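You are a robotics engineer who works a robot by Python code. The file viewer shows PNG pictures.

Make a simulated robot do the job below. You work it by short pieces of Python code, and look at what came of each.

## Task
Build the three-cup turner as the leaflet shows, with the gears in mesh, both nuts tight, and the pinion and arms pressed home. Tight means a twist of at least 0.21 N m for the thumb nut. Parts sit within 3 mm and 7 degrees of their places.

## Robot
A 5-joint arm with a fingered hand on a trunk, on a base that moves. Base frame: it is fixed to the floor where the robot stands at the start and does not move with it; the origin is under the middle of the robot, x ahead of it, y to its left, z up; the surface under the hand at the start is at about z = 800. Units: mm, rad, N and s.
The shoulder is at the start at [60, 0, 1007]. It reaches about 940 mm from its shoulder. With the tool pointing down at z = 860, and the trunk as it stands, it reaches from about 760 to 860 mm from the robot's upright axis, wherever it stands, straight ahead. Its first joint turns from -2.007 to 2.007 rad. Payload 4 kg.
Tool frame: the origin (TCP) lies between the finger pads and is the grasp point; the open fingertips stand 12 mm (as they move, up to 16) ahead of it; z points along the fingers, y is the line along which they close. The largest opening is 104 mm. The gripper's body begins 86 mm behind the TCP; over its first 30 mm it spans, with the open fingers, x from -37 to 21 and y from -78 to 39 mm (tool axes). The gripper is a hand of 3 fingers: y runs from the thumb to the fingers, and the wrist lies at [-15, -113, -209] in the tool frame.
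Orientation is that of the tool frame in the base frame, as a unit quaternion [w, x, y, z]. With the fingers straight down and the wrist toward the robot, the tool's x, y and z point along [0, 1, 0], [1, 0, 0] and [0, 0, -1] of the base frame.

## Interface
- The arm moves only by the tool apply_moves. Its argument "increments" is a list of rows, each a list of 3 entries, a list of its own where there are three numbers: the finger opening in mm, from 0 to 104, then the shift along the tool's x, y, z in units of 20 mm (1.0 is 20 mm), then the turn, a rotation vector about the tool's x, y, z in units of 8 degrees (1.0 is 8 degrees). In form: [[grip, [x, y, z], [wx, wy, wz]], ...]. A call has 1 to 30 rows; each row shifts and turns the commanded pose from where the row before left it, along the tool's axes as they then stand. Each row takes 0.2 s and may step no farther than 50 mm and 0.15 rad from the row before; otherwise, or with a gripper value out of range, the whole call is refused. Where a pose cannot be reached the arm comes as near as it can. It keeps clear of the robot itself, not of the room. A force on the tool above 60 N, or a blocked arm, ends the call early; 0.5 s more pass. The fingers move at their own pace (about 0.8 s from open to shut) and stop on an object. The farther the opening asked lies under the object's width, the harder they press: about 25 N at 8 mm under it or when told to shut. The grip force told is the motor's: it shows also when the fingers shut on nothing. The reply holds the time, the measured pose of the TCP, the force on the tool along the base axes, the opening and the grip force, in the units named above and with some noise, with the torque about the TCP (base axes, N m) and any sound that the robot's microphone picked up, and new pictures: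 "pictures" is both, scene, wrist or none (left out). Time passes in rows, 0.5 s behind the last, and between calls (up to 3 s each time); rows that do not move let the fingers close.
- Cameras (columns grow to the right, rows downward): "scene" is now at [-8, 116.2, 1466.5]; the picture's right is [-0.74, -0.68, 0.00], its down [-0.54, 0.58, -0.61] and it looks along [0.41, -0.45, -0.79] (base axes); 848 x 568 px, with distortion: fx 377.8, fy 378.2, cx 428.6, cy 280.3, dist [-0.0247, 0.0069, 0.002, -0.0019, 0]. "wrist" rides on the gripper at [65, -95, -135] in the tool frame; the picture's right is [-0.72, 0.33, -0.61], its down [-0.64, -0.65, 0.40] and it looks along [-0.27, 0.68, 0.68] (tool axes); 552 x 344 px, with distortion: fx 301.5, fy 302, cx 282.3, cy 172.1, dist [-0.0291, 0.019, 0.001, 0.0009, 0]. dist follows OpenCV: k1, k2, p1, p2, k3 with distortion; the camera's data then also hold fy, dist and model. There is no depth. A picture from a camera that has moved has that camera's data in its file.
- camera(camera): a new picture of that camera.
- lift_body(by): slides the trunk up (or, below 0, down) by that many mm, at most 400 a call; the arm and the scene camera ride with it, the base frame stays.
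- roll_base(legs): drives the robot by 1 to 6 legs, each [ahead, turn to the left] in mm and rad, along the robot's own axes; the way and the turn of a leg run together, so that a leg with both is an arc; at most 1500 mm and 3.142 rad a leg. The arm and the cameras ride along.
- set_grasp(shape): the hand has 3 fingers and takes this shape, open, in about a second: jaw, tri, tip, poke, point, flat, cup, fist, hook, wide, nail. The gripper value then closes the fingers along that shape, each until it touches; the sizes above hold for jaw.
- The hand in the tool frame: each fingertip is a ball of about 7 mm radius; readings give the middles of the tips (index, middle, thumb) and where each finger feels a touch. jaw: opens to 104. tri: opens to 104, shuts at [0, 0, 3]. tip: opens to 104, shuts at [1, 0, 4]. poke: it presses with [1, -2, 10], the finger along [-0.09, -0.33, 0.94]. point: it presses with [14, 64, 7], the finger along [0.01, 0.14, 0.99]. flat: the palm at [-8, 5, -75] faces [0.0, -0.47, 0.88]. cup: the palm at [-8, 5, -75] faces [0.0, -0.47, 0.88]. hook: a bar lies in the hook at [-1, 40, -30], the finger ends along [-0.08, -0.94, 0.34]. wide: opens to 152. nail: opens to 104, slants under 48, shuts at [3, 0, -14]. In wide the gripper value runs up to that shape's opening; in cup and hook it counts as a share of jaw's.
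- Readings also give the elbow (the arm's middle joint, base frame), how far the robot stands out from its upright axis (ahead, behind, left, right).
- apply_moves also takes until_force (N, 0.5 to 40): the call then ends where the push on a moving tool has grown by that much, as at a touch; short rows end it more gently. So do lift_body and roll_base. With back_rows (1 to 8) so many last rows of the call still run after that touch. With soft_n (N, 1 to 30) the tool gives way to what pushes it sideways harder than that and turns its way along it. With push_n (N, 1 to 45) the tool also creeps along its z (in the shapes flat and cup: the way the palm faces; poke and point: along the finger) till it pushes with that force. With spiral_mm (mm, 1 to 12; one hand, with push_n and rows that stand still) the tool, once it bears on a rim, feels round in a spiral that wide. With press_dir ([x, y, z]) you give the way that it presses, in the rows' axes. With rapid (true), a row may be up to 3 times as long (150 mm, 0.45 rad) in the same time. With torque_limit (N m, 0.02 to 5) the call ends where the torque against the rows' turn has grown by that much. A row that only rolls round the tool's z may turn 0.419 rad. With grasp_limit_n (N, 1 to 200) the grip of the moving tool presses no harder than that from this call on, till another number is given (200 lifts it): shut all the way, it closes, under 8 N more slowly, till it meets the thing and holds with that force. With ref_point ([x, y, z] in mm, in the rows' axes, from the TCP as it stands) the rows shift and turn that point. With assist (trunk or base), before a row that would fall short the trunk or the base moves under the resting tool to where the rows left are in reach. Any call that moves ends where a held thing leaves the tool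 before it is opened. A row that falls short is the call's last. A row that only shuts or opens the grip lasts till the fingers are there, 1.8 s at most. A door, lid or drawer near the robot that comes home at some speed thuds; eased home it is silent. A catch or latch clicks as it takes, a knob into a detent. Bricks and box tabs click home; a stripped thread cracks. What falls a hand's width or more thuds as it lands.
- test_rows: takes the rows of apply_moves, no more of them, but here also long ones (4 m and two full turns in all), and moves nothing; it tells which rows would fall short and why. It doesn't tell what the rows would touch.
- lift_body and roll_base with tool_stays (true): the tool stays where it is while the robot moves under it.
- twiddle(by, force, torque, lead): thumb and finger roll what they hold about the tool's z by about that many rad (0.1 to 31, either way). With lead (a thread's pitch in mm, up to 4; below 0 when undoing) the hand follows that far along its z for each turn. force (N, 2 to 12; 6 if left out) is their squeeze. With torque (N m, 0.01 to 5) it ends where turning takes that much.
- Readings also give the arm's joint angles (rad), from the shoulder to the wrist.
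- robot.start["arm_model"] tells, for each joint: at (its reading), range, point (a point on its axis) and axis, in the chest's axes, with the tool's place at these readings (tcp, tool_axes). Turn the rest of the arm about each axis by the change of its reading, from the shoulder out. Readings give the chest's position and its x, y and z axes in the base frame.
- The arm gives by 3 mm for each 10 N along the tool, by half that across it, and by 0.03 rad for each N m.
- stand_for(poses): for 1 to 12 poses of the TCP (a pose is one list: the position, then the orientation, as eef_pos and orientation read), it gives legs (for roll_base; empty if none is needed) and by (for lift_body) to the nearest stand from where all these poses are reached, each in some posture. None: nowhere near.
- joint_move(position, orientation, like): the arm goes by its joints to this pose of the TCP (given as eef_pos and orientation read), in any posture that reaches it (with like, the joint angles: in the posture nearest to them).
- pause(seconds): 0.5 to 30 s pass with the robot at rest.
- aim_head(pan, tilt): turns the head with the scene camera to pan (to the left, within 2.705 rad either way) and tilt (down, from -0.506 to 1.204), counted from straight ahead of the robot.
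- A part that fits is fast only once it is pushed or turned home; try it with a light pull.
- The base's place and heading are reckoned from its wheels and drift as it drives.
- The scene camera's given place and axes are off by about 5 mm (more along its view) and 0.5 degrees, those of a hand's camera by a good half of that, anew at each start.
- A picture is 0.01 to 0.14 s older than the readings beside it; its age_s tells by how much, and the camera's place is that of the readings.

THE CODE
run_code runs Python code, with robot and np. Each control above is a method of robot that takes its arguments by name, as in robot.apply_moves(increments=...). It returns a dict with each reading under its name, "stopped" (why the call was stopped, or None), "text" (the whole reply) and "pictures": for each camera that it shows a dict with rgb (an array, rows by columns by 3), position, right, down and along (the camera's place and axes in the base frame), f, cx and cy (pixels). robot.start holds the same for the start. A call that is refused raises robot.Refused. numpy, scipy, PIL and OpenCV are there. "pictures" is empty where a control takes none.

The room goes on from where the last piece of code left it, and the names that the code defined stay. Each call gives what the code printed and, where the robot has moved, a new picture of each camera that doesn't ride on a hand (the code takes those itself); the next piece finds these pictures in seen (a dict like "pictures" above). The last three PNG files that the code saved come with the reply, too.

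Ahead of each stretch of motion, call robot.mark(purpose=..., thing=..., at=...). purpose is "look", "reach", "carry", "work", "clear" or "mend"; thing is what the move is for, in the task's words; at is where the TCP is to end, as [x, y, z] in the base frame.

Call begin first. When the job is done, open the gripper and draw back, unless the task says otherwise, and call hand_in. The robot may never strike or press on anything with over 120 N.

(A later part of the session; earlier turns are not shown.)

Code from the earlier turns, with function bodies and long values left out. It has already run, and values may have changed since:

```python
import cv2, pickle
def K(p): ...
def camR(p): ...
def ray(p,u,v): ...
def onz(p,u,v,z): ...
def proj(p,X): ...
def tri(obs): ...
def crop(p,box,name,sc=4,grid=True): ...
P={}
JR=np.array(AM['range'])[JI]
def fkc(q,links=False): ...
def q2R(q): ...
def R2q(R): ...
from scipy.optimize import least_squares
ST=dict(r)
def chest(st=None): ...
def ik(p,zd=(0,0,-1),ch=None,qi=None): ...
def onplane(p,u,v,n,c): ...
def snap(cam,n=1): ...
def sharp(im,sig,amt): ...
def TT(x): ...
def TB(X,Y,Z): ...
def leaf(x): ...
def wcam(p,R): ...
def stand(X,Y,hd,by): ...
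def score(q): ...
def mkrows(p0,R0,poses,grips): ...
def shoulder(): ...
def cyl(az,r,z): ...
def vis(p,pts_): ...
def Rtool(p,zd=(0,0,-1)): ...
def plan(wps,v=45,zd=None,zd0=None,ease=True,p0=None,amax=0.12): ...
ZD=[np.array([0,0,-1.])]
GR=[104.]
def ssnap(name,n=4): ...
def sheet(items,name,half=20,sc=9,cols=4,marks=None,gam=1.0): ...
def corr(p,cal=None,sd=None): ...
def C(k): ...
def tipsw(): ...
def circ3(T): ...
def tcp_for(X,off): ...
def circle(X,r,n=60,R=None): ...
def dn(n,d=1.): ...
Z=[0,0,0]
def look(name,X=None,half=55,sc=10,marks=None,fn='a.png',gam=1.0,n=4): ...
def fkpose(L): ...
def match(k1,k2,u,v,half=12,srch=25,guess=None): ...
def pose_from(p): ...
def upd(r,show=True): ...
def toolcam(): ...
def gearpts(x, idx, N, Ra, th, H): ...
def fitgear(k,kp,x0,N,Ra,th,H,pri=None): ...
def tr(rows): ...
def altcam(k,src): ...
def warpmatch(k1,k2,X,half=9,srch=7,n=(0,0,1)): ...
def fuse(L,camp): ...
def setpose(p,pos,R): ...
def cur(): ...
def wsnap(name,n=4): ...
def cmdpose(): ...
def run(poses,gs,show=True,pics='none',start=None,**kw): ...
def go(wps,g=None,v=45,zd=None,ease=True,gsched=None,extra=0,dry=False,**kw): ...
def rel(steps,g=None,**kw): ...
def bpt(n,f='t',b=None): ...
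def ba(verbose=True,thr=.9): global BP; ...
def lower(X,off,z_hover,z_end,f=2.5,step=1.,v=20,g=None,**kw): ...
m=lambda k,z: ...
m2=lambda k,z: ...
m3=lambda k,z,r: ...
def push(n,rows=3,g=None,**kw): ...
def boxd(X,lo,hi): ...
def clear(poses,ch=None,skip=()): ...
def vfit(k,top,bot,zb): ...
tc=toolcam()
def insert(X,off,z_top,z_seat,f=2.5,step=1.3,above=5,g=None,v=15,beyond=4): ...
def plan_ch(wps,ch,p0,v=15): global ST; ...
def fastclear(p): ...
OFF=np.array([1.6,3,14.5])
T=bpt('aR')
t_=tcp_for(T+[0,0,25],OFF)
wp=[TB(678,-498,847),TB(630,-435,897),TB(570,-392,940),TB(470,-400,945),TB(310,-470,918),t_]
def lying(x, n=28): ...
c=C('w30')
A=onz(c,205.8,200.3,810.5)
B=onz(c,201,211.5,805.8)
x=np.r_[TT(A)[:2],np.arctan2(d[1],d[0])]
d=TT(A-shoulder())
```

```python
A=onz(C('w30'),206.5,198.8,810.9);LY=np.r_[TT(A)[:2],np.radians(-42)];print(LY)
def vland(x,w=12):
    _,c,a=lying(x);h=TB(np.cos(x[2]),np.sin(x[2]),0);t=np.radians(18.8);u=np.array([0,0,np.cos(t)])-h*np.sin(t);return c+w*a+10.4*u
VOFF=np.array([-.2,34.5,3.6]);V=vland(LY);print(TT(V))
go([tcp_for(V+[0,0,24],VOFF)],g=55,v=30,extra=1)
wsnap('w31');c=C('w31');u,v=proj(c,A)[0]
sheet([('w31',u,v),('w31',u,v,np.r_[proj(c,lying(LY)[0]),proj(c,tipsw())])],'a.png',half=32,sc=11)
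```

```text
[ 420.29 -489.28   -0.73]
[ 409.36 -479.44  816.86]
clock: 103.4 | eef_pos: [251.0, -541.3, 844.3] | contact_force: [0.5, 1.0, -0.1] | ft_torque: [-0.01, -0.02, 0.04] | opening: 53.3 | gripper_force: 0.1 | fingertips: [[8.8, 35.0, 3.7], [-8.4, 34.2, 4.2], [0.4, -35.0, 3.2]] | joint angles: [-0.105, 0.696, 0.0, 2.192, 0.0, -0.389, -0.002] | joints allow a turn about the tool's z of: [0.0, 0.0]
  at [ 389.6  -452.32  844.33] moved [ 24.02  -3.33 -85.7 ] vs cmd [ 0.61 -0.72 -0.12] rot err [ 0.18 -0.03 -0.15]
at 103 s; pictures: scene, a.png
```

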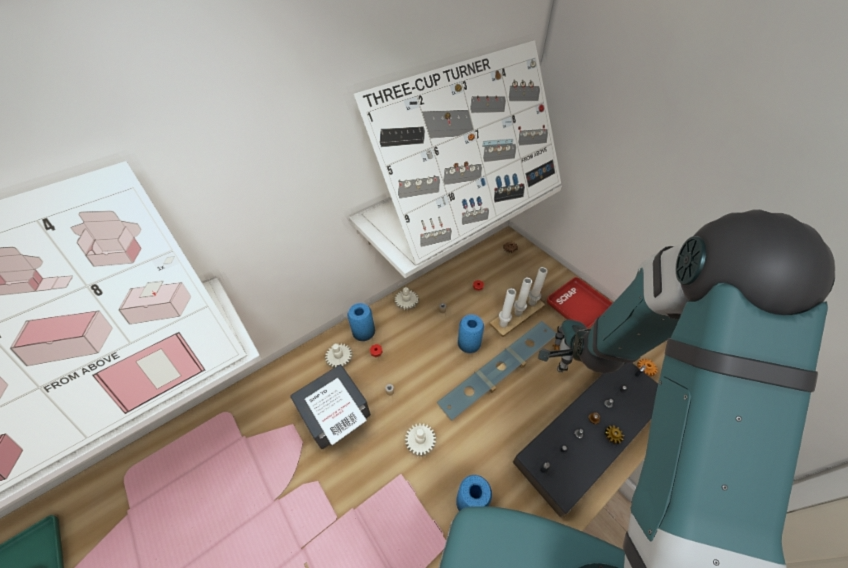

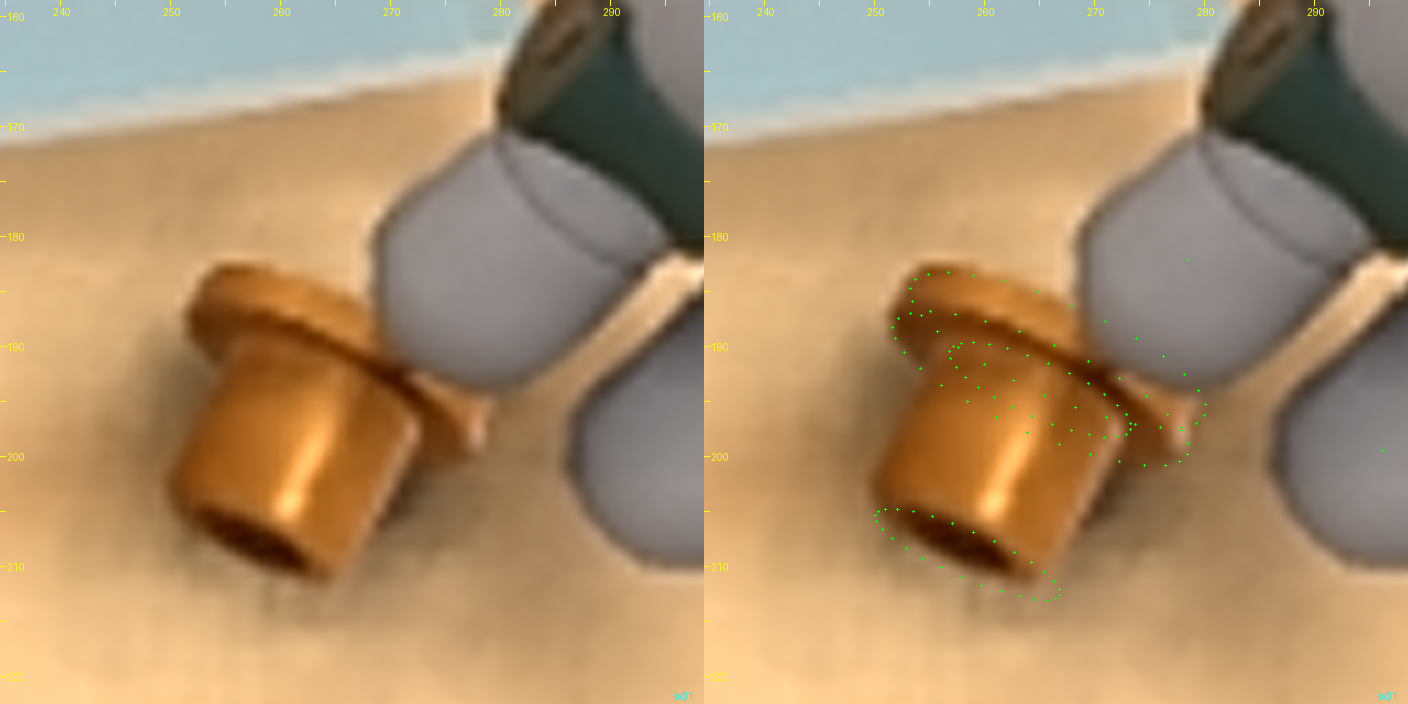

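```python
def iky(p,yd,qi=None):
    c,Rc=chest();pc=Rc.T@(np.array(p,float)-c);yc=Rc.T@(np.array(yd,float)/np.linalg.norm(yd))
    if qi is None: qi=ik(p)[0]
    def f(q):
        a,R=fkc(q);return np.r_[a-pc,300*(R[:,1]-yc)]
    o=least_squares(f,np.clip(qi,JR[:,0]+1e-3,JR[:,1]-1e-3),bounds=(JR[:,0],JR[:,1]));return o.x,Rc@fkc(o.x)[1],np.linalg.norm(o.fun)
def dirT(az,el): az,el=np.radians([az,el]);return TB(np.cos(az)*np.cos(el),np.sin(az)*np.cos(el),np.sin(el))
def tcp_y(X,off,yd):
    p=np.array(X,float)
    for i in range(3): q,R,e=iky(p,yd);p=np.array(X)-R@np.array(off,float)
    assert e<1,e
    return p,R
TL=np.radians(22)
def lying(x,n=28):
    t=TL;h=TB(np.cos(x[2]),np.sin(x[2]),0);a=-h*np.cos(t)-np.array([0,0,np.sin(t)])
    u=np.array([0,0,np.cos(t)])-h*np.sin(t);Rb=np.c_[u,np.cross(a,u),a];c=TB(x[0],x[1],799.5+11*np.cos(t)+3*np.sin(t))
    return np.r_[circle(c,11,n,Rb),circle(c+3*a,11,n,Rb),circle(c+3*a,6.5,n,Rb),circle(c+14*a,6.3,n,Rb)],c,a,u
c=C('w31');A=onz(c,266.3,189.3,810.8);B=onz(c,257,207.3,805.6);d=TT(A-B);LY=np.r_[TT(A)[:2],np.arctan2(d[1],d[0])];print(LY[:2],np.degrees(LY[2]),np.hypot(*d[:2]))
_,cF,a,u=lying(LY);hd=np.degrees(LY[2])
MID=cF+8.3*a+3.6*u;print(TT(MID))
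upd(robot.set_grasp(shape='tip'));GR[0]=104
POFF=np.array([1,0,3.8]);p,R=tcp_y(MID+[0,0,24],POFF,dirT(hd,15))
go([p],zd=R[:,2],g=22,v=10,extra=3)
wsnap('w32');c=C('w32');uu,vv=proj(c,cF)[0];print([TT(x) for x in tipsw()])
sheet([('w32',uu+12,vv),('w32',uu+12,vv,np.r_[proj(c,lying(LY)[0]),proj(c,tipsw())])],'a.png',half=42,sc=9)
```

```text
[ 421.33 -489.49] -45.43671421640648 14.761817744097176
[ 414.98 -483.04  811.05]
clock: 104.3 | eef_pos: [251.0, -541.3, 844.7] | contact_force: [0.4, 0.4, 0.1] | ft_torque: [-0.01, -0.01, 0.0] | opening: 97.5 | gripper_force: 0.1 | fingertips: [[-0.1, 56.9, 2.3], [-9.3, -3.8, -44.3], [0.0, -57.9, 1.7]] | joint angles: [-0.105, 0.695, 0.0, 2.192, 0.0, -0.389, -0.002]
clock: 107.0 | eef_pos: [266.3, -577.7, 838.7] | contact_force: [0.5, -0.1, -0.2] | mean force: [-0.17, -0.02, 0.34] | ft_torque: [-0.02, 0.03, 0.01] | opening: 20.9 | gripper_force: 0.0 | fingertips: [[0.7, 17.5, 4.3], [-9.5, -4.2, -47.0], [0.6, -19.6, 3.0]] | joint angles: [-0.119, 0.812, 0.0, 2.185, 0.0, -0.77, -0.148] | joints allow a turn about the tool's z of: [0.0, 0.0]
  at [ 414.5  -482.59  839.07] moved [ 24.82 -30.2   -5.75] vs cmd [0.6  0.09 0.26] rot err [0.01 0.25 0.1 ] 
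[array([ 427.26, -495.34,  839.39]), array([ 400.32, -473.5 ,  884.16]), array([ 401.96, -469.48,  831.05])]
at 107 s; pictures: scene, a.png
```

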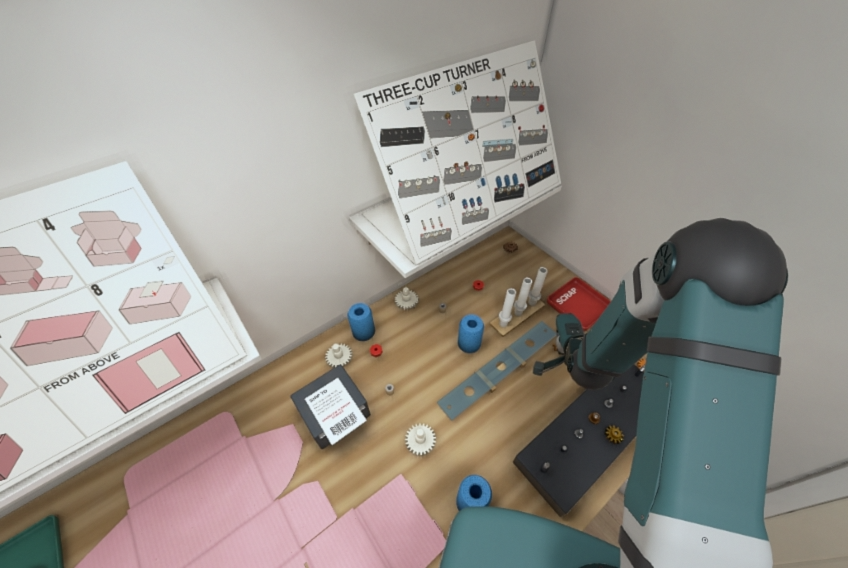

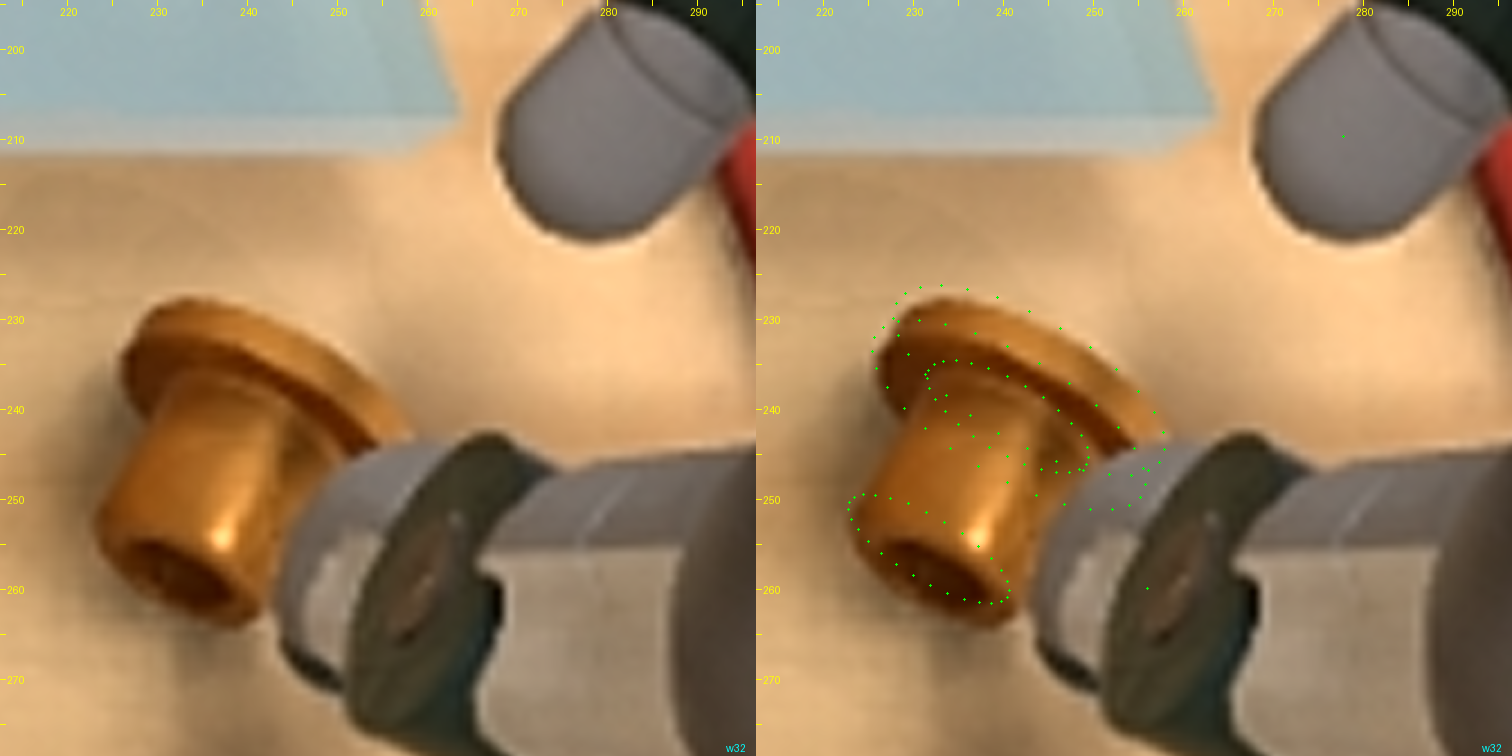

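```python
A=onz(c,242.2,238.9,810.8);B=onz(c,232.3,257.7,805.6);d=TT(A-B);LY2=np.r_[TT(A)[:2],np.arctan2(d[1],d[0])];print(LY2[:2],np.degrees(LY2[2]),np.hypot(*d[:2]),'plate',TT(onz(c,263,207.5,819.5)),TT(onz(c,230,207.5,819.5)))
LY=.3*LY+.7*LY2;_,cF,a,u=lying(LY)
tw=tipsw();h=-a*[1,1,0];h/=np.linalg.norm(h);mid=(tw[0]+tw[2])/2;want=cF+8.7*a+3.6*u;dl=(want-mid)*[1,1,0];print(TT(dl),'index ends at',TT(tw[0]+dl))
r=rel([dl+[0,0,-5],[0,0,-5],[0,0,-5],[0,0,-3]]+dn(7,1.1),until_force=1.8)
print([TT(x) for x in tipsw()])
look('w33',half=42,marks=lying(LY)[0])
```

```text
[ 420.22 -488.42] -41.58751006333047 12.455712437890766 plate [ 437.99 -510.12  819.5 ] [ 438.24 -476.46  819.5 ]
[-0.97  0.06 -0.  ] index ends at [ 426.29 -495.28  839.39]
clock: 109.2 | eef_pos: [265.2, -575.7, 818.0] | contact_force: [0.1, -1.0, 0.3] | ft_torque: [0.04, 0.0, 0.01] | opening: 20.3 | gripper_force: 0.0 | fingertips: [[1.2, 17.9, 4.6], [-9.5, -4.2, -47.0], [0.6, -19.6, 3.0]] | touch: [-, -, [4.1, -22.1, 12.5]] | joint angles: [-0.119, 0.876, 0.0, 2.161, 0.0, -0.81, -0.15] | joints allow a turn about the tool's z of: [0.0, 0.0] | stopped in row 9: the force on the tool changed by as much as was asked; the commanded pose now lies on the row's line, as far along as the tool got
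  at [ 413.69 -481.83  818.28] moved [ -0.82   0.76 -20.79] vs cmd [0.69 0.71 4.58] rot err [ 0.01  0.17 -0.03] STOP
[array([ 427.1 , -494.6 ,  818.36]), array([ 399.55, -472.69,  863.37]), array([ 401.13, -468.73,  810.26])]
at 109 s; pictures: scene, a.png
```

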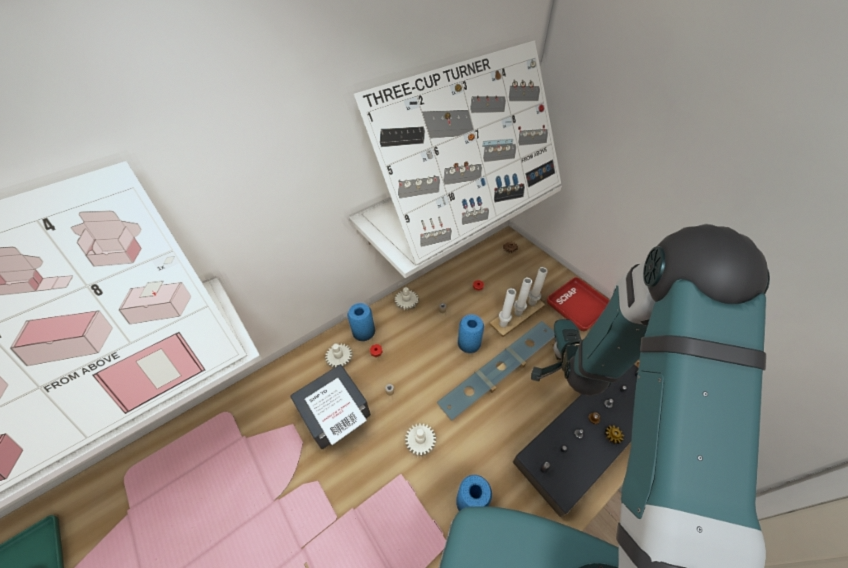

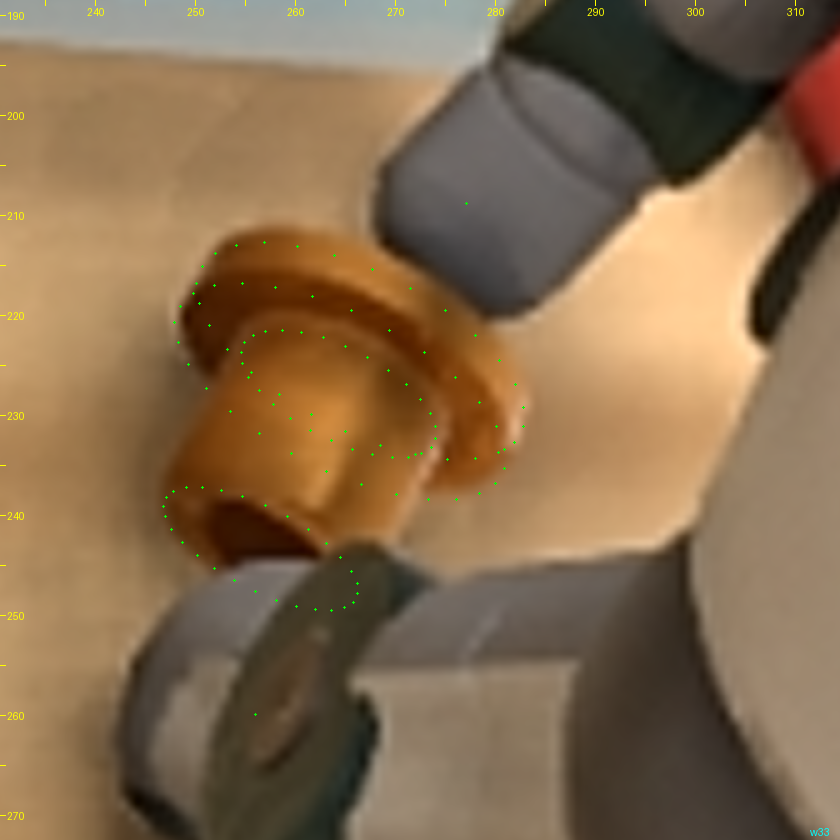

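```python
p,R=cur();tw=tipsw();th=np.array(ST['fingertips'])[2];pc=cmdpose()[0];bias=pc-p
p1,R1=tcp_y(tw[2]-3.0*h+[0,0,-.2],th,dirT(-44,4));print(TT(p1+R1@np.array(ST['fingertips'])[0]))
go([p1+bias*[0,0,1]],zd=R1[:,2],v=2)
look('w34',half=42)
r=rel([Z,Z],g=0,grasp_limit_n=4);print([TT(x) for x in tipsw()])
look('w35',half=42,fn='b.png')
```

```text
[ 426.2  -492.47  811.02]
clock: 110.5 | eef_pos: [265.6, -574.1, 814.8] | contact_force: [-0.2, 1.2, 0.4] | ft_torque: [0.0, -0.01, 0.0] | opening: 20.3 | gripper_force: 0.0 | fingertips: [[1.2, 17.9, 4.6], [-9.5, -4.2, -47.0], [0.6, -19.6, 3.0]] | joint angles: [-0.122, 0.831, 0.0, 2.084, 0.0, -0.501, -0.183] | joints allow a turn about the tool's z of: [0.0, 0.0]
  at [ 412.46 -479.63  814.71] moved [-1.23  2.2  -3.57] vs cmd [-0.23  0.66  0.33] rot err [-0.19  0.11  0.06] 
clock: 111.8 | eef_pos: [265.7, -574.2, 814.6] | contact_force: [-0.4, 0.2, -0.7] | ft_torque: [0.03, 0.01, 0.0] | opening: 7.3 | gripper_force: 3.1 | fingertips: [[0.5, 11.0, 3.6], [-9.3, -2.8, -51.7], [0.2, -12.8, 3.1]] | touch: [[0.9, 7.3, 2.3], -, [0.4, -7.5, 1.6]] | joint angles: [-0.122, 0.831, 0.0, 2.082, 0.0, -0.499, -0.183] | joints allow a turn about the tool's z of: [0.0, 0.0]
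  at [ 412.71 -479.95  814.69] moved [ 0.26 -0.32 -0.03] vs cmd [0.3  0.27 0.49] rot err [-0.15  0.11  0.02] 
[array([ 420.83, -487.72,  811.86]), array([ 405.9 , -477.51,  866.79]), array([ 403.58, -471.36,  810.66])]
at 112 s; pictures: scene, a.png, b.png
```

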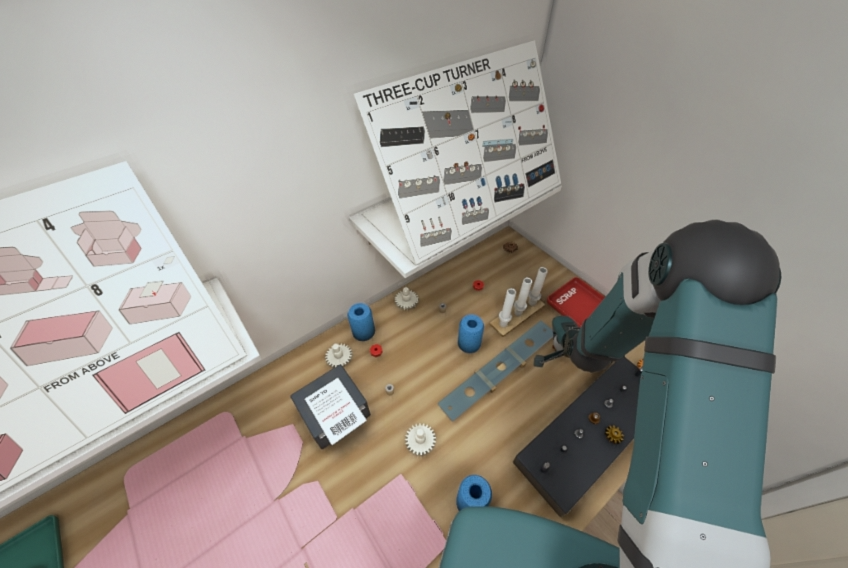

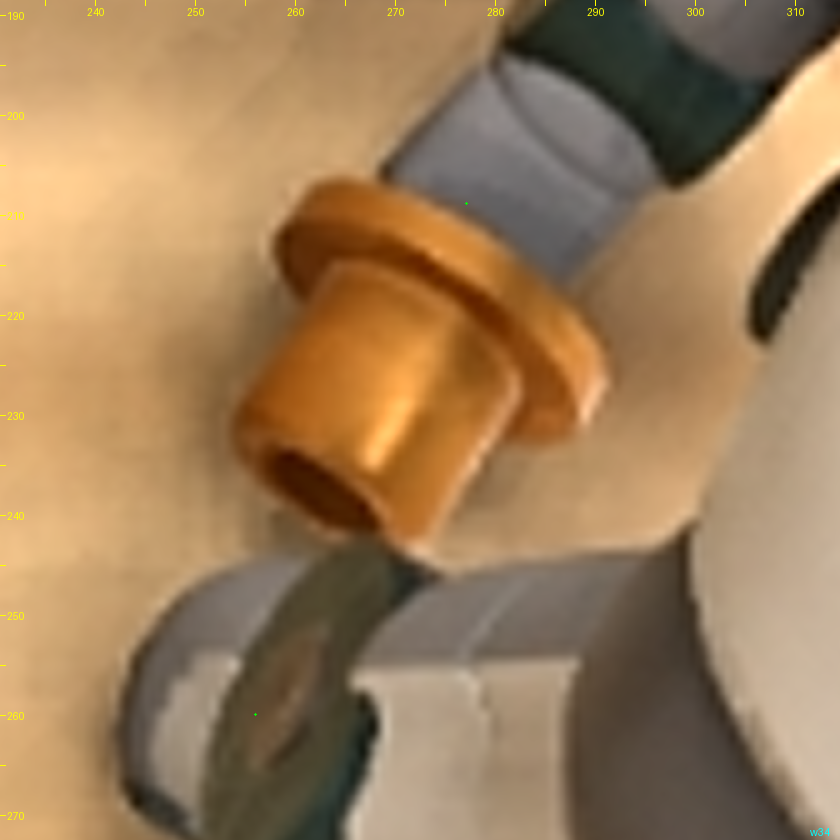

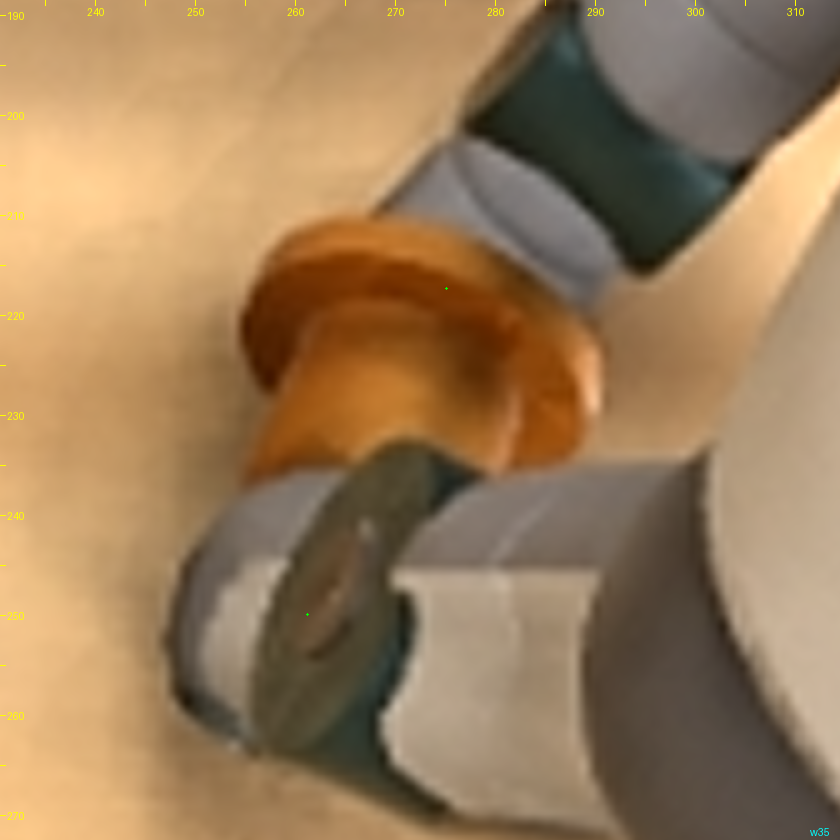

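```python
tp=np.array(ST['fingertips']);M=TB(372,-438,0);d=TT(M-shoulder());az=np.degrees(np.arctan2(d[1],d[0]))-1.6
p1,R1=tcp_y(M+[0,0,816],tp[0],dirT(az,-36));print(TT(p1),ik(p1,R1[:,2])[0])
p0=cur()[0]
go([p0+TB(-8,8,8),(p0+p1)/2+[0,0,12],p1],zd=R1[:,2],v=14,g=0)
r=rel(dn(9,1.1),until_force=1.8,g=0);print([TT(x) for x in tipsw()])
look('w36',half=42)
ssnap('s9',4);sheet([('s8',445,408),('s9',445,408),('s8',548,330),('s9',548,330)],'b.png',half=20,sc=9)
```

```text
[ 367.6  -432.81  825.38] [-0.09  0.84  1.78  0.51 -0.01]
clock: 114.0 | eef_pos: [234.6, -515.0, 823.9] | contact_force: [-0.8, 0.8, 0.2] | ft_torque: [0.02, 0.0, 0.01] | opening: 7.3 | gripper_force: 2.7 | fingertips: [[0.5, 11.0, 3.6], [-9.1, -2.7, -52.1], [0.2, -12.8, 3.1]] | touch: [[1.4, 6.8, 2.0], -, [0.8, -7.3, 2.0]] | joint angles: [-0.093, 0.843, 0.0, 1.78, 0.0, 0.506, -0.002] | joints allow a turn about the tool's z of: [0.0, 0.0]
  at [ 367.31 -431.46  824.09] moved [-45.4   48.49   9.4 ] vs cmd [-0.29  1.35 -1.29] rot err [0.27 0.07 0.1 ] 
clock: 116.3 | eef_pos: [236.2, -516.7, 817.2] | contact_force: [-0.2, -0.3, -0.3] | ft_torque: [0.0, 0.01, 0.0] | opening: 7.4 | gripper_force: 2.7 | fingertips: [[0.8, 10.0, 4.2], [-9.4, -4.7, -53.1], [0.2, -12.8, 3.1]] | touch: [[2.4, 7.9, 4.3], -, [1.3, -7.9, 1.2]] | joint angles: [-0.094, 0.859, 0.0, 1.77, 0.0, 0.497, 0.0] | joints allow a turn about the tool's z of: [0.0, 0.0] | stopped in row 9: the force on the tool changed by as much as was asked; the commanded pose now lies on the row's line, as far along as the tool got
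  at [ 368.79 -433.    817.95] moved [ 1.48 -1.54 -6.14] vs cmd [ 1.18 -0.25  2.3 ] rot err [0.1  0.04 0.07] STOP
[array([ 372.73, -437.06,  808.66]), array([ 377.36, -460.75,  863.63]), array([ 361.79, -423.04,  822.99])]
at 116 s; pictures: scene, a.png, b.png
```

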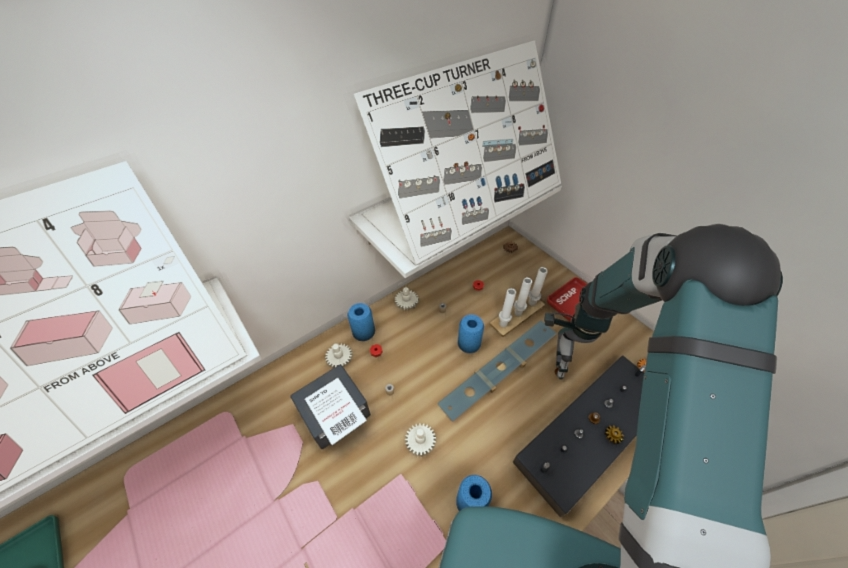

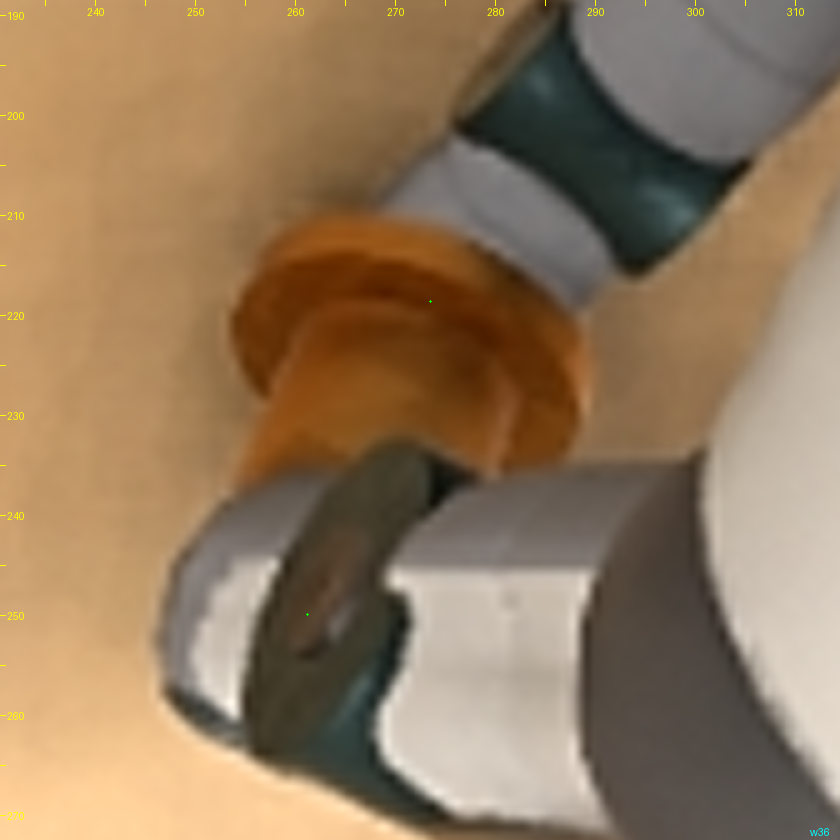

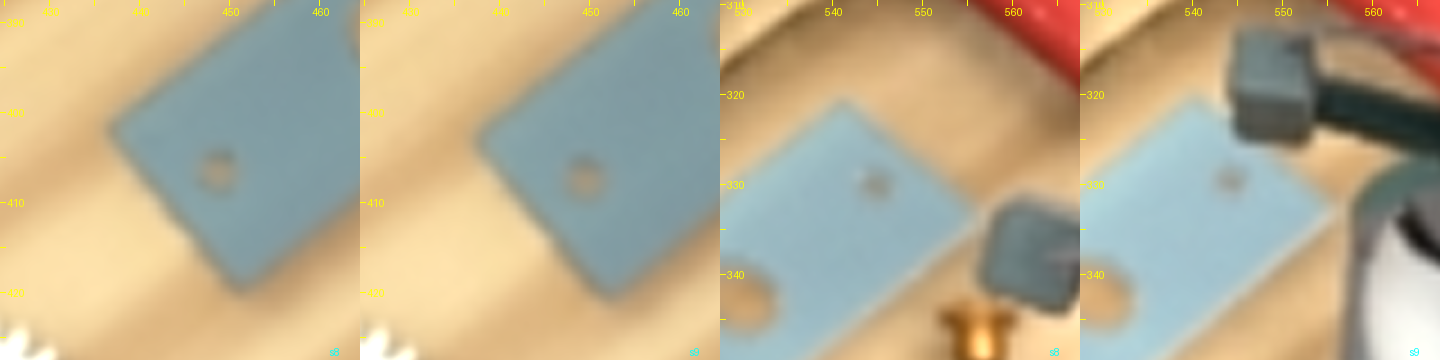

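```python
r=rel([[0,0,.3],Z],g=14);print([TT(x) for x in tipsw()])
look('w37',half=42)
```

```text
clock: 117.6 | eef_pos: [236.5, -517.4, 818.9] | contact_force: [0.3, 0.1, 0.9] | ft_torque: [0.0, 0.01, 0.03] | opening: 13.8 | gripper_force: 0.2 | fingertips: [[0.0, 12.8, 3.5], [-9.4, -4.7, -53.1], [0.6, -15.4, 2.8]] | touch: [[2.7, 13.9, 10.7], -, -] | joint angles: [-0.094, 0.857, 0.0, 1.77, 0.0, 0.499, 0.0] | joints allow a turn about the tool's z of: [0.0, 0.0]
  at [ 369.08 -432.85  818.95] moved [0.29 0.14 1.  ] vs cmd [ 1.56 -0.34  1.01] rot err [0.08 0.05 0.04] 
[array([ 373.95, -439.55,  808.58]), array([ 377.63, -460.6 ,  864.63]), array([ 361.27, -421.1 ,  825.76])]
at 118 s; pictures: scene, a.png
```

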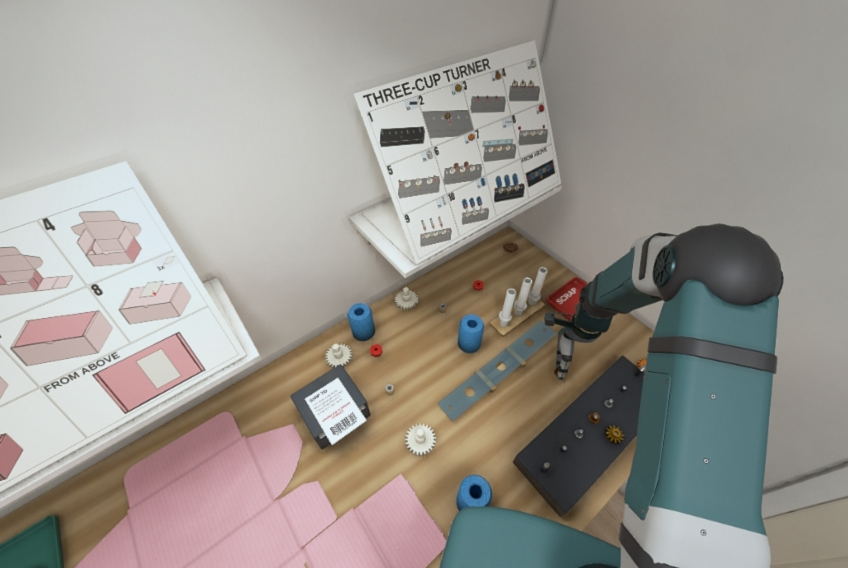

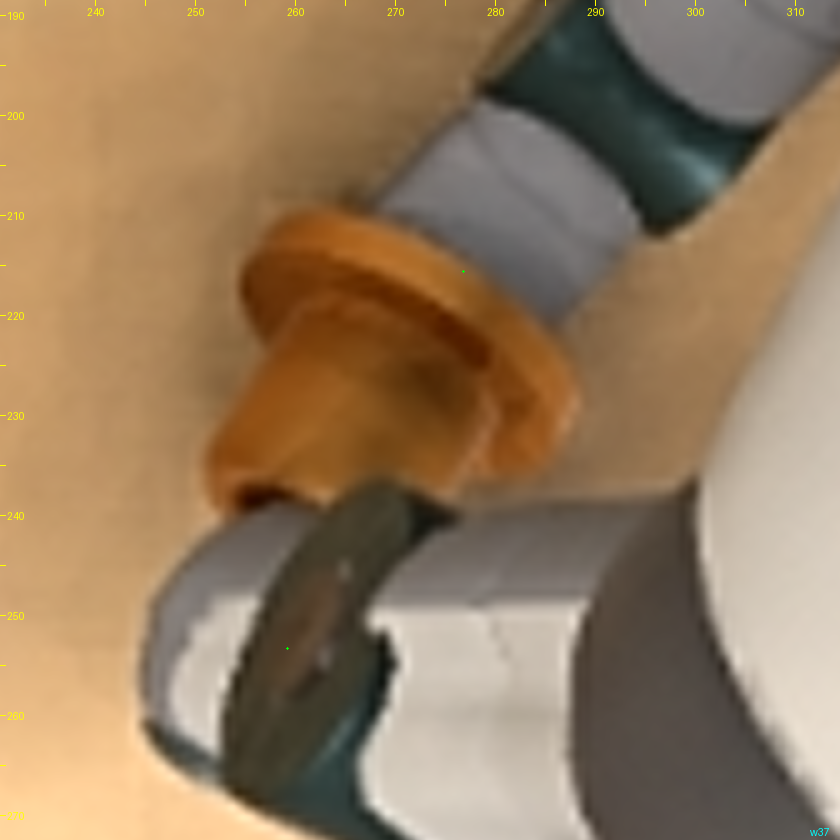

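```python
def bodyR(az,el):
    a=dirT(az,el);u=np.array([0,0,1.])-a*a[2];u/=np.linalg.norm(u);return np.c_[u,np.cross(a,u),a]
def hulld(pts,q):
    hl=cv2.convexHull(pts.astype(np.float32));return np.array([cv2.pointPolygonTest(hl,(float(x),float(y)),True) for x,y in q])
fl=[(254.3,217),(255.5,221.5),(257,212),(262.5,209.3),(268,210.3),(276,214.3),(283,220),(287,224.5),(288.3,228.5),(286,234),(281,236.5)]
sl=[(251,235.5),(252.3,230.5),(255.3,226),(258,222),(252.5,239.5),(280,231.5),(278,235),(276,238)]
c=C('w37');tw=tipsw()
def mod(x):
    Rb=bodyR(x[3],x[4]);a=Rb[:,2];return np.r_[circle(x[:3],11,60,Rb),circle(x[:3]+3*a,11,60,Rb)],np.r_[circle(x[:3]+3*a,6.5,60,Rb),circle(x[:3]+14.2*a,6.5,60,Rb)]
def f(x):
    F,S=mod(x);return np.r_[hulld(proj(c,F),fl)/.4,hulld(proj(c,S),sl)/.4,(np.linalg.norm(x[:3]-tw[0])-6)/1.]
o=least_squares(f,np.r_[tw[0]+dirT(128,25)*6,128,25],diff_step=1e-4,x_scale=[1,1,1,5,5]);F,S=mod(o.x);print(TT(o.x[:3]),o.x[3:],o.cost,'lowest',F[:,2].min(),TT(F[F[:,2].argmin()]))
Rb=bodyR(*o.x[3:]);print('tips in body',[(Rb.T@(t-o.x[:3])) for t in tw[[0,2]]])
sheet([('w37',270,228,proj(c,np.r_[F,S]))],'a.png',half=30,sc=12)
```

```text
[ 372.62 -435.14  812.97] [123.29  23.33] 15.601654125538056 lowest 802.8665825381094 [ 370.23 -431.5   802.87]
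tips in body [array([-2.28, -1.31, -5.79]), array([ 4.63, -1.79, 21.56])]
at 118 s; pictures: a.png
```

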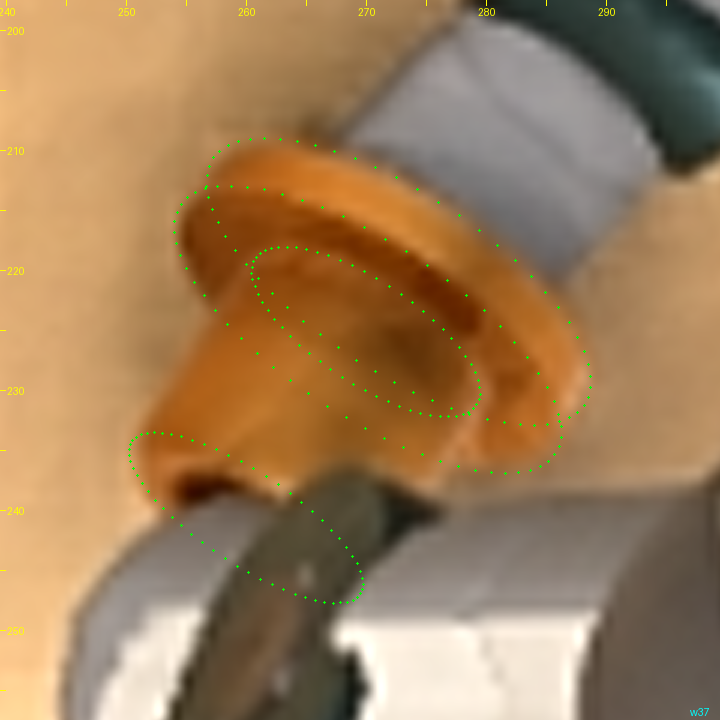

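```python
h=-dirT(126,0)
r=rel([h*2.5+[0,0,.6],h*4+[0,0,.3],h*5,h*6,h*6,h*5],g=14)
look('w38',half=50,X=cur()[0]-h*12-[0,0,10])
```

```text
clock: 119.3 | eef_pos: [244.4, -541.6, 819.4] | contact_force: [0.4, 0.9, 0.6] | ft_torque: [0.0, 0.03, -0.01] | opening: 13.9 | gripper_force: 0.0 | fingertips: [[1.7, 14.3, 3.9], [-9.4, -4.7, -53.1], [0.6, -15.4, 2.8]] | touch: [[4.8, 14.3, 11.2], -, -] | joint angles: [-0.093, 0.902, 0.0, 1.663, 0.0, 0.562, -0.002] | joints allow a turn about the tool's z of: [0.0, 0.0]
  at [ 383.03 -453.85  819.74] moved [ 13.95 -21.     0.79] vs cmd [-1.22  1.6   1.18] rot err [0.12 0.05 0.06]
at 119 s; pictures: scene, a.png
```

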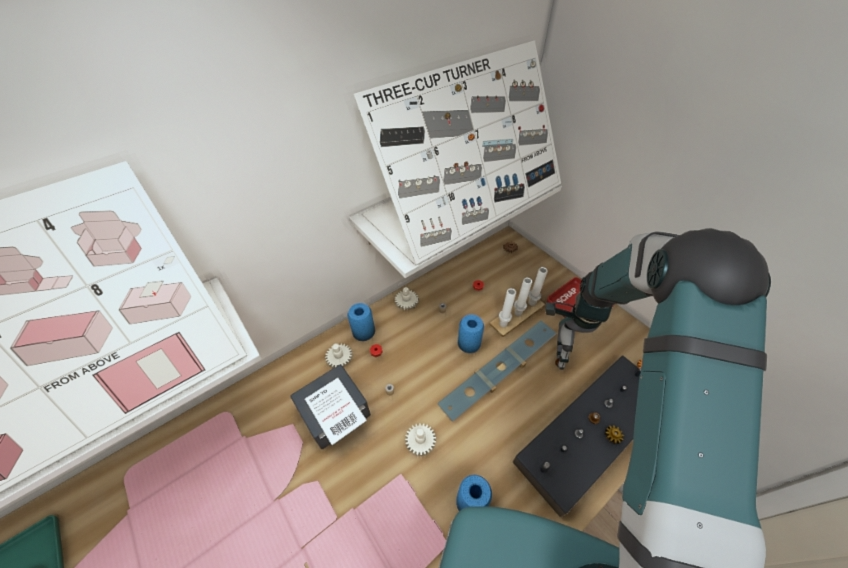

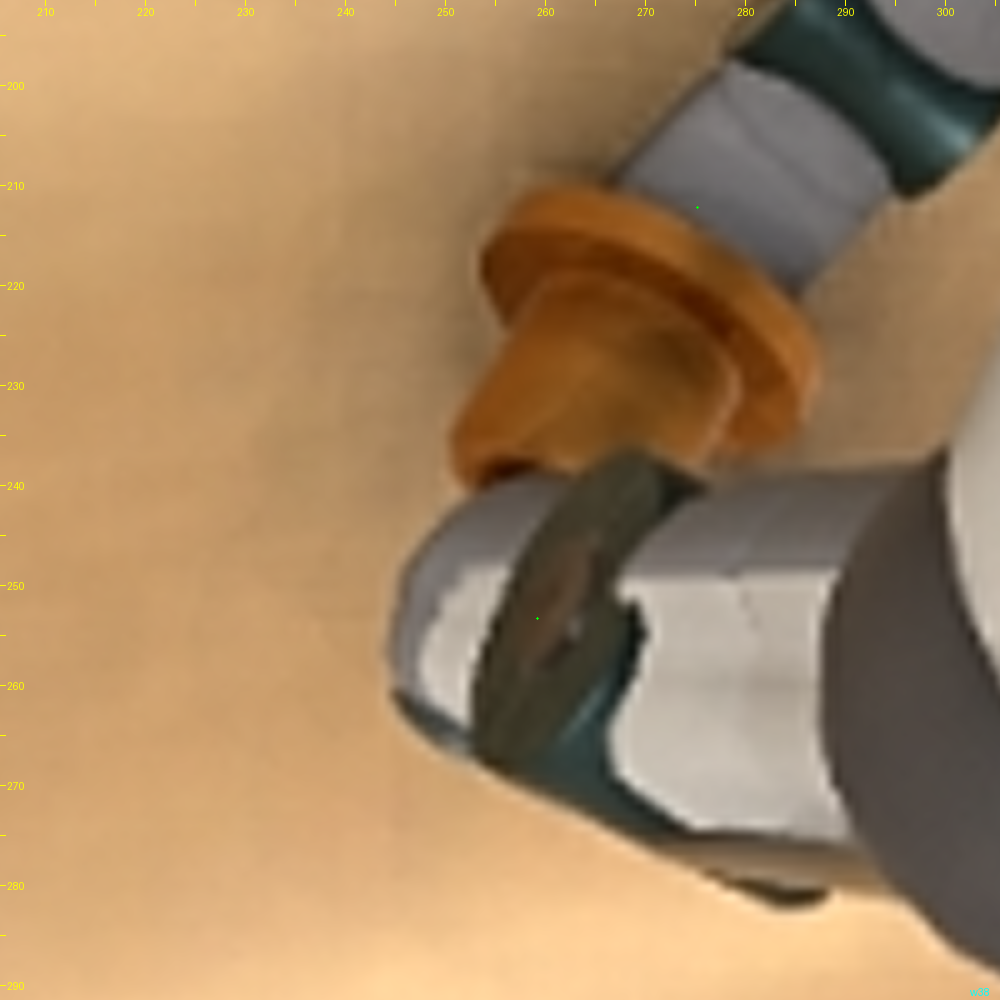

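```python
pc,Rc_,tpc=cmdpose();tp=np.array(ST['fingertips']);ti=np.array([.8,14,3.6]);tt=np.array([.6,-15.6,2.9])
I0=pc+Rc_@ti;print(TT(I0),[TT(x) for x in tipsw()]);I0[2]=809.0
d=TT(pc-shoulder());az=np.degrees(np.arctan2(d[1],d[0]))-1.6;h=dirT(az,0)
poses=[];gs=[]
for b in (31,26,22):
    poses.append(tcp_y(I0-h*0,ti,dirT(az,-b)));gs.append(14)
T0_=poses[-1][0]+poses[-1][1]@tt;print('thumb',TT(T0_))
for i,g in enumerate([14,17.2,20.4,23.6,26.8,30,30,30,30]):
    gl=[17.2,20.4,23.6,26.8,30,30,30,30,30][i];L=gl+15.6;Th=T0_+h*[.3,.6,1.2,2,3,4.5,6.5,8.5,10][i]+[0,0,[0,0,0,.3,.6,1,1.3,1.6,2][i]]
    b=np.degrees(np.arcsin((Th[2]-809.8)/L));poses.append(tcp_y(Th,tt-[0,(gl-14)/2,0],dirT(az,-b)));gs.append(g)
r=run(poses,gs,start=(pc,Rc_));ZD[0]=poses[-1][1][:,2];print([TT(x) for x in tipsw()])
look('w39',half=50,X=cur()[0]-[0,0,10])
```

```text
[ 390.3  -462.32  807.65] [array([ 389.84, -460.34,  808.16]), array([ 391.6 , -481.63,  865.4 ]), array([ 375.22, -442.11,  826.56])]
thumb [ 374.16 -440.45  820.74]
clock: 122.0 | eef_pos: [249.6, -556.3, 819.5] | contact_force: [0.5, 1.1, 2.9] | ft_torque: [-0.04, -0.04, 0.02] | opening: 29.8 | gripper_force: 0.2 | fingertips: [[0.1, 22.2, 4.1], [-9.2, -3.2, -46.9], [0.1, -22.9, 2.6]] | touch: [[3.0, 22.7, 11.8], -, -] | joint angles: [-0.094, 0.805, 0.0, 1.92, 0.0, 0.054, -0.003] | joints allow a turn about the tool's z of: [0.0, 0.0]
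  at [ 393.53 -466.87  817.88] moved [ 10.5  -13.02  -1.86] vs cmd [ 0.19  0.99 -0.94] rot err [-0.33 -0.03 -0.13] 
[array([ 405.5 , -483.12,  807.77]), array([ 392.02, -480.33,  863.83]), array([ 380.21, -448.47,  821.76])]
at 122 s; pictures: scene, a.png
```

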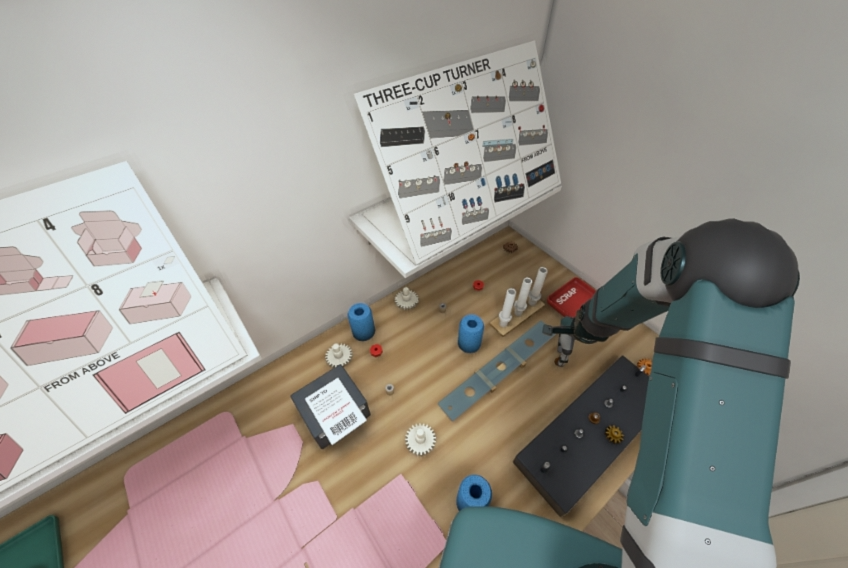

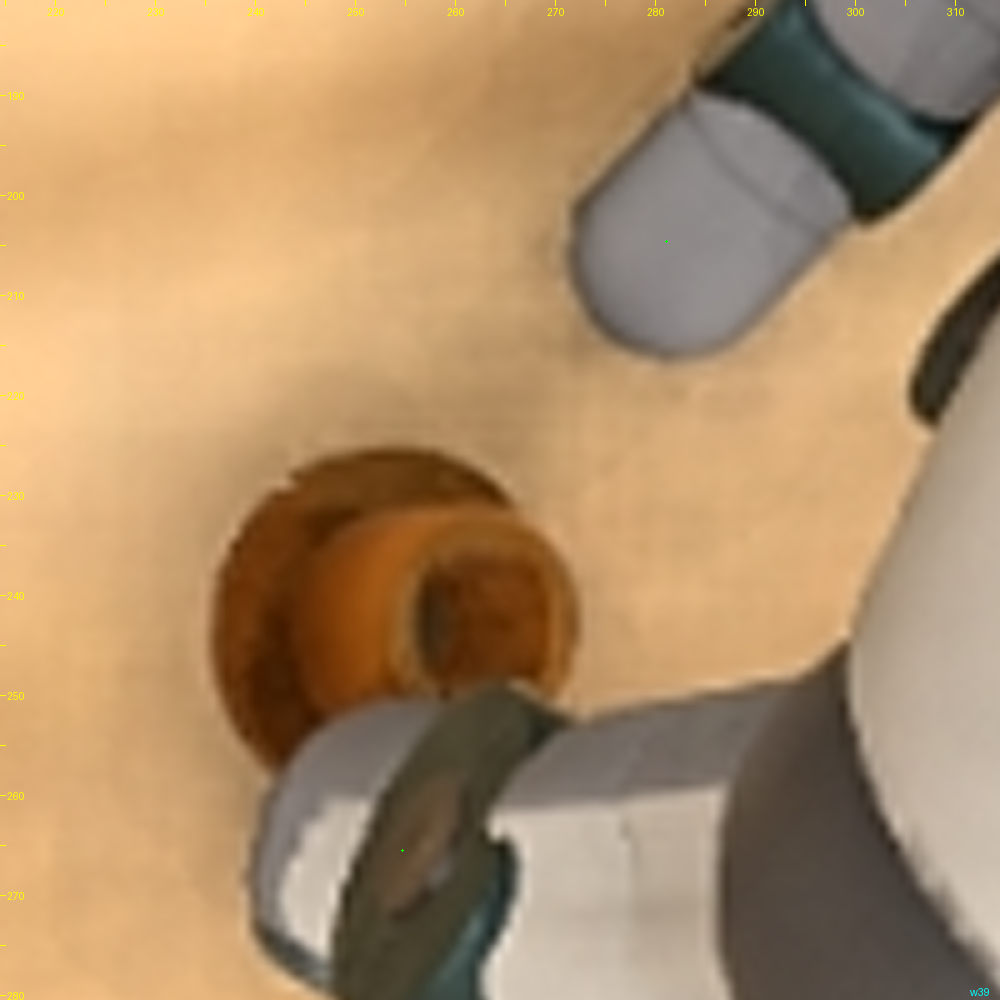

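```python
X,e=vfit('w39',(263,242.8),(252.5,243),800.8);print(TT(X),e);BR=onz(C('w39'),263,242.8,814.8)
NOFF=np.array([2.6,-.5,-15.]);p0=cur()[0]
go([p0+[0,0,14],tcp_for([BR[0],BR[1],856],NOFF)],g=30,v=14)
upd(robot.set_grasp(shape='nail'))
go([tcp_for([BR[0],BR[1],829],NOFF)],g=22,v=8,extra=2)
look('w40',X=BR,half=42,marks=np.r_[circle(BR,6.5),circle(BR-[0,0,12],11)])
```

```text
[ 388.71 -459.89  815.24] [-0.   -0.02  0.    0.02]
clock: 123.3 | eef_pos: [244.8, -550.3, 841.2] | contact_force: [-0.8, -0.4, -0.7] | ft_torque: [0.0, -0.01, 0.01] | opening: 30.0 | gripper_force: 0.1 | fingertips: [[0.1, 22.2, 4.1], [-9.2, -3.2, -46.9], [0.1, -22.9, 2.6]] | joint angles: [-0.087, 0.714, 0.0, 2.173, 0.0, -0.393, 0.0] | joints allow a turn about the tool's z of: [0.0, 0.0]
  at [ 385.88 -462.06  840.6 ] moved [-7.65  4.81 22.72] vs cmd [-0.95 -0.04 -0.4 ] rot err [-0.15  0.01 -0.01] 
clock: 124.2 | eef_pos: [244.8, -550.3, 841.0] | contact_force: [0.2, 0.1, 0.3] | ft_torque: [0.01, 0.0, -0.03] | opening: 97.7 | gripper_force: 0.1 | fingertips: [[-0.7, 56.6, 3.3], [-9.2, -3.2, -46.9], [0.2, -58.3, 1.6]] | joint angles: [-0.087, 0.714, 0.0, 2.173, 0.0, -0.391, 0.0]
clock: 126.4 | eef_pos: [248.0, -549.9, 813.7] | contact_force: [0.3, -0.4, -0.9] | mean force: [0.05, -0.08, -0.05] | ft_torque: [-0.01, 0.01, 0.03] | opening: 23.5 | gripper_force: 0.1 | fingertips: [[2.7, 16.8, -13.9], [-8.8, -4.2, -48.7], [2.4, -20.5, -15.0]] | joint angles: [-0.091, 0.796, 0.0, 2.14, 0.0, -0.44, 0.003] | joints allow a turn about the tool's z of: [0.0, 0.0]
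  at [ 388.85 -461.22  813.08] moved [  3.09   0.7  -27.3 ] vs cmd [ 2.02  0.8  -0.92] rot err [-0.02  0.09 -0.09]
at 126 s; pictures: scene, a.png
```

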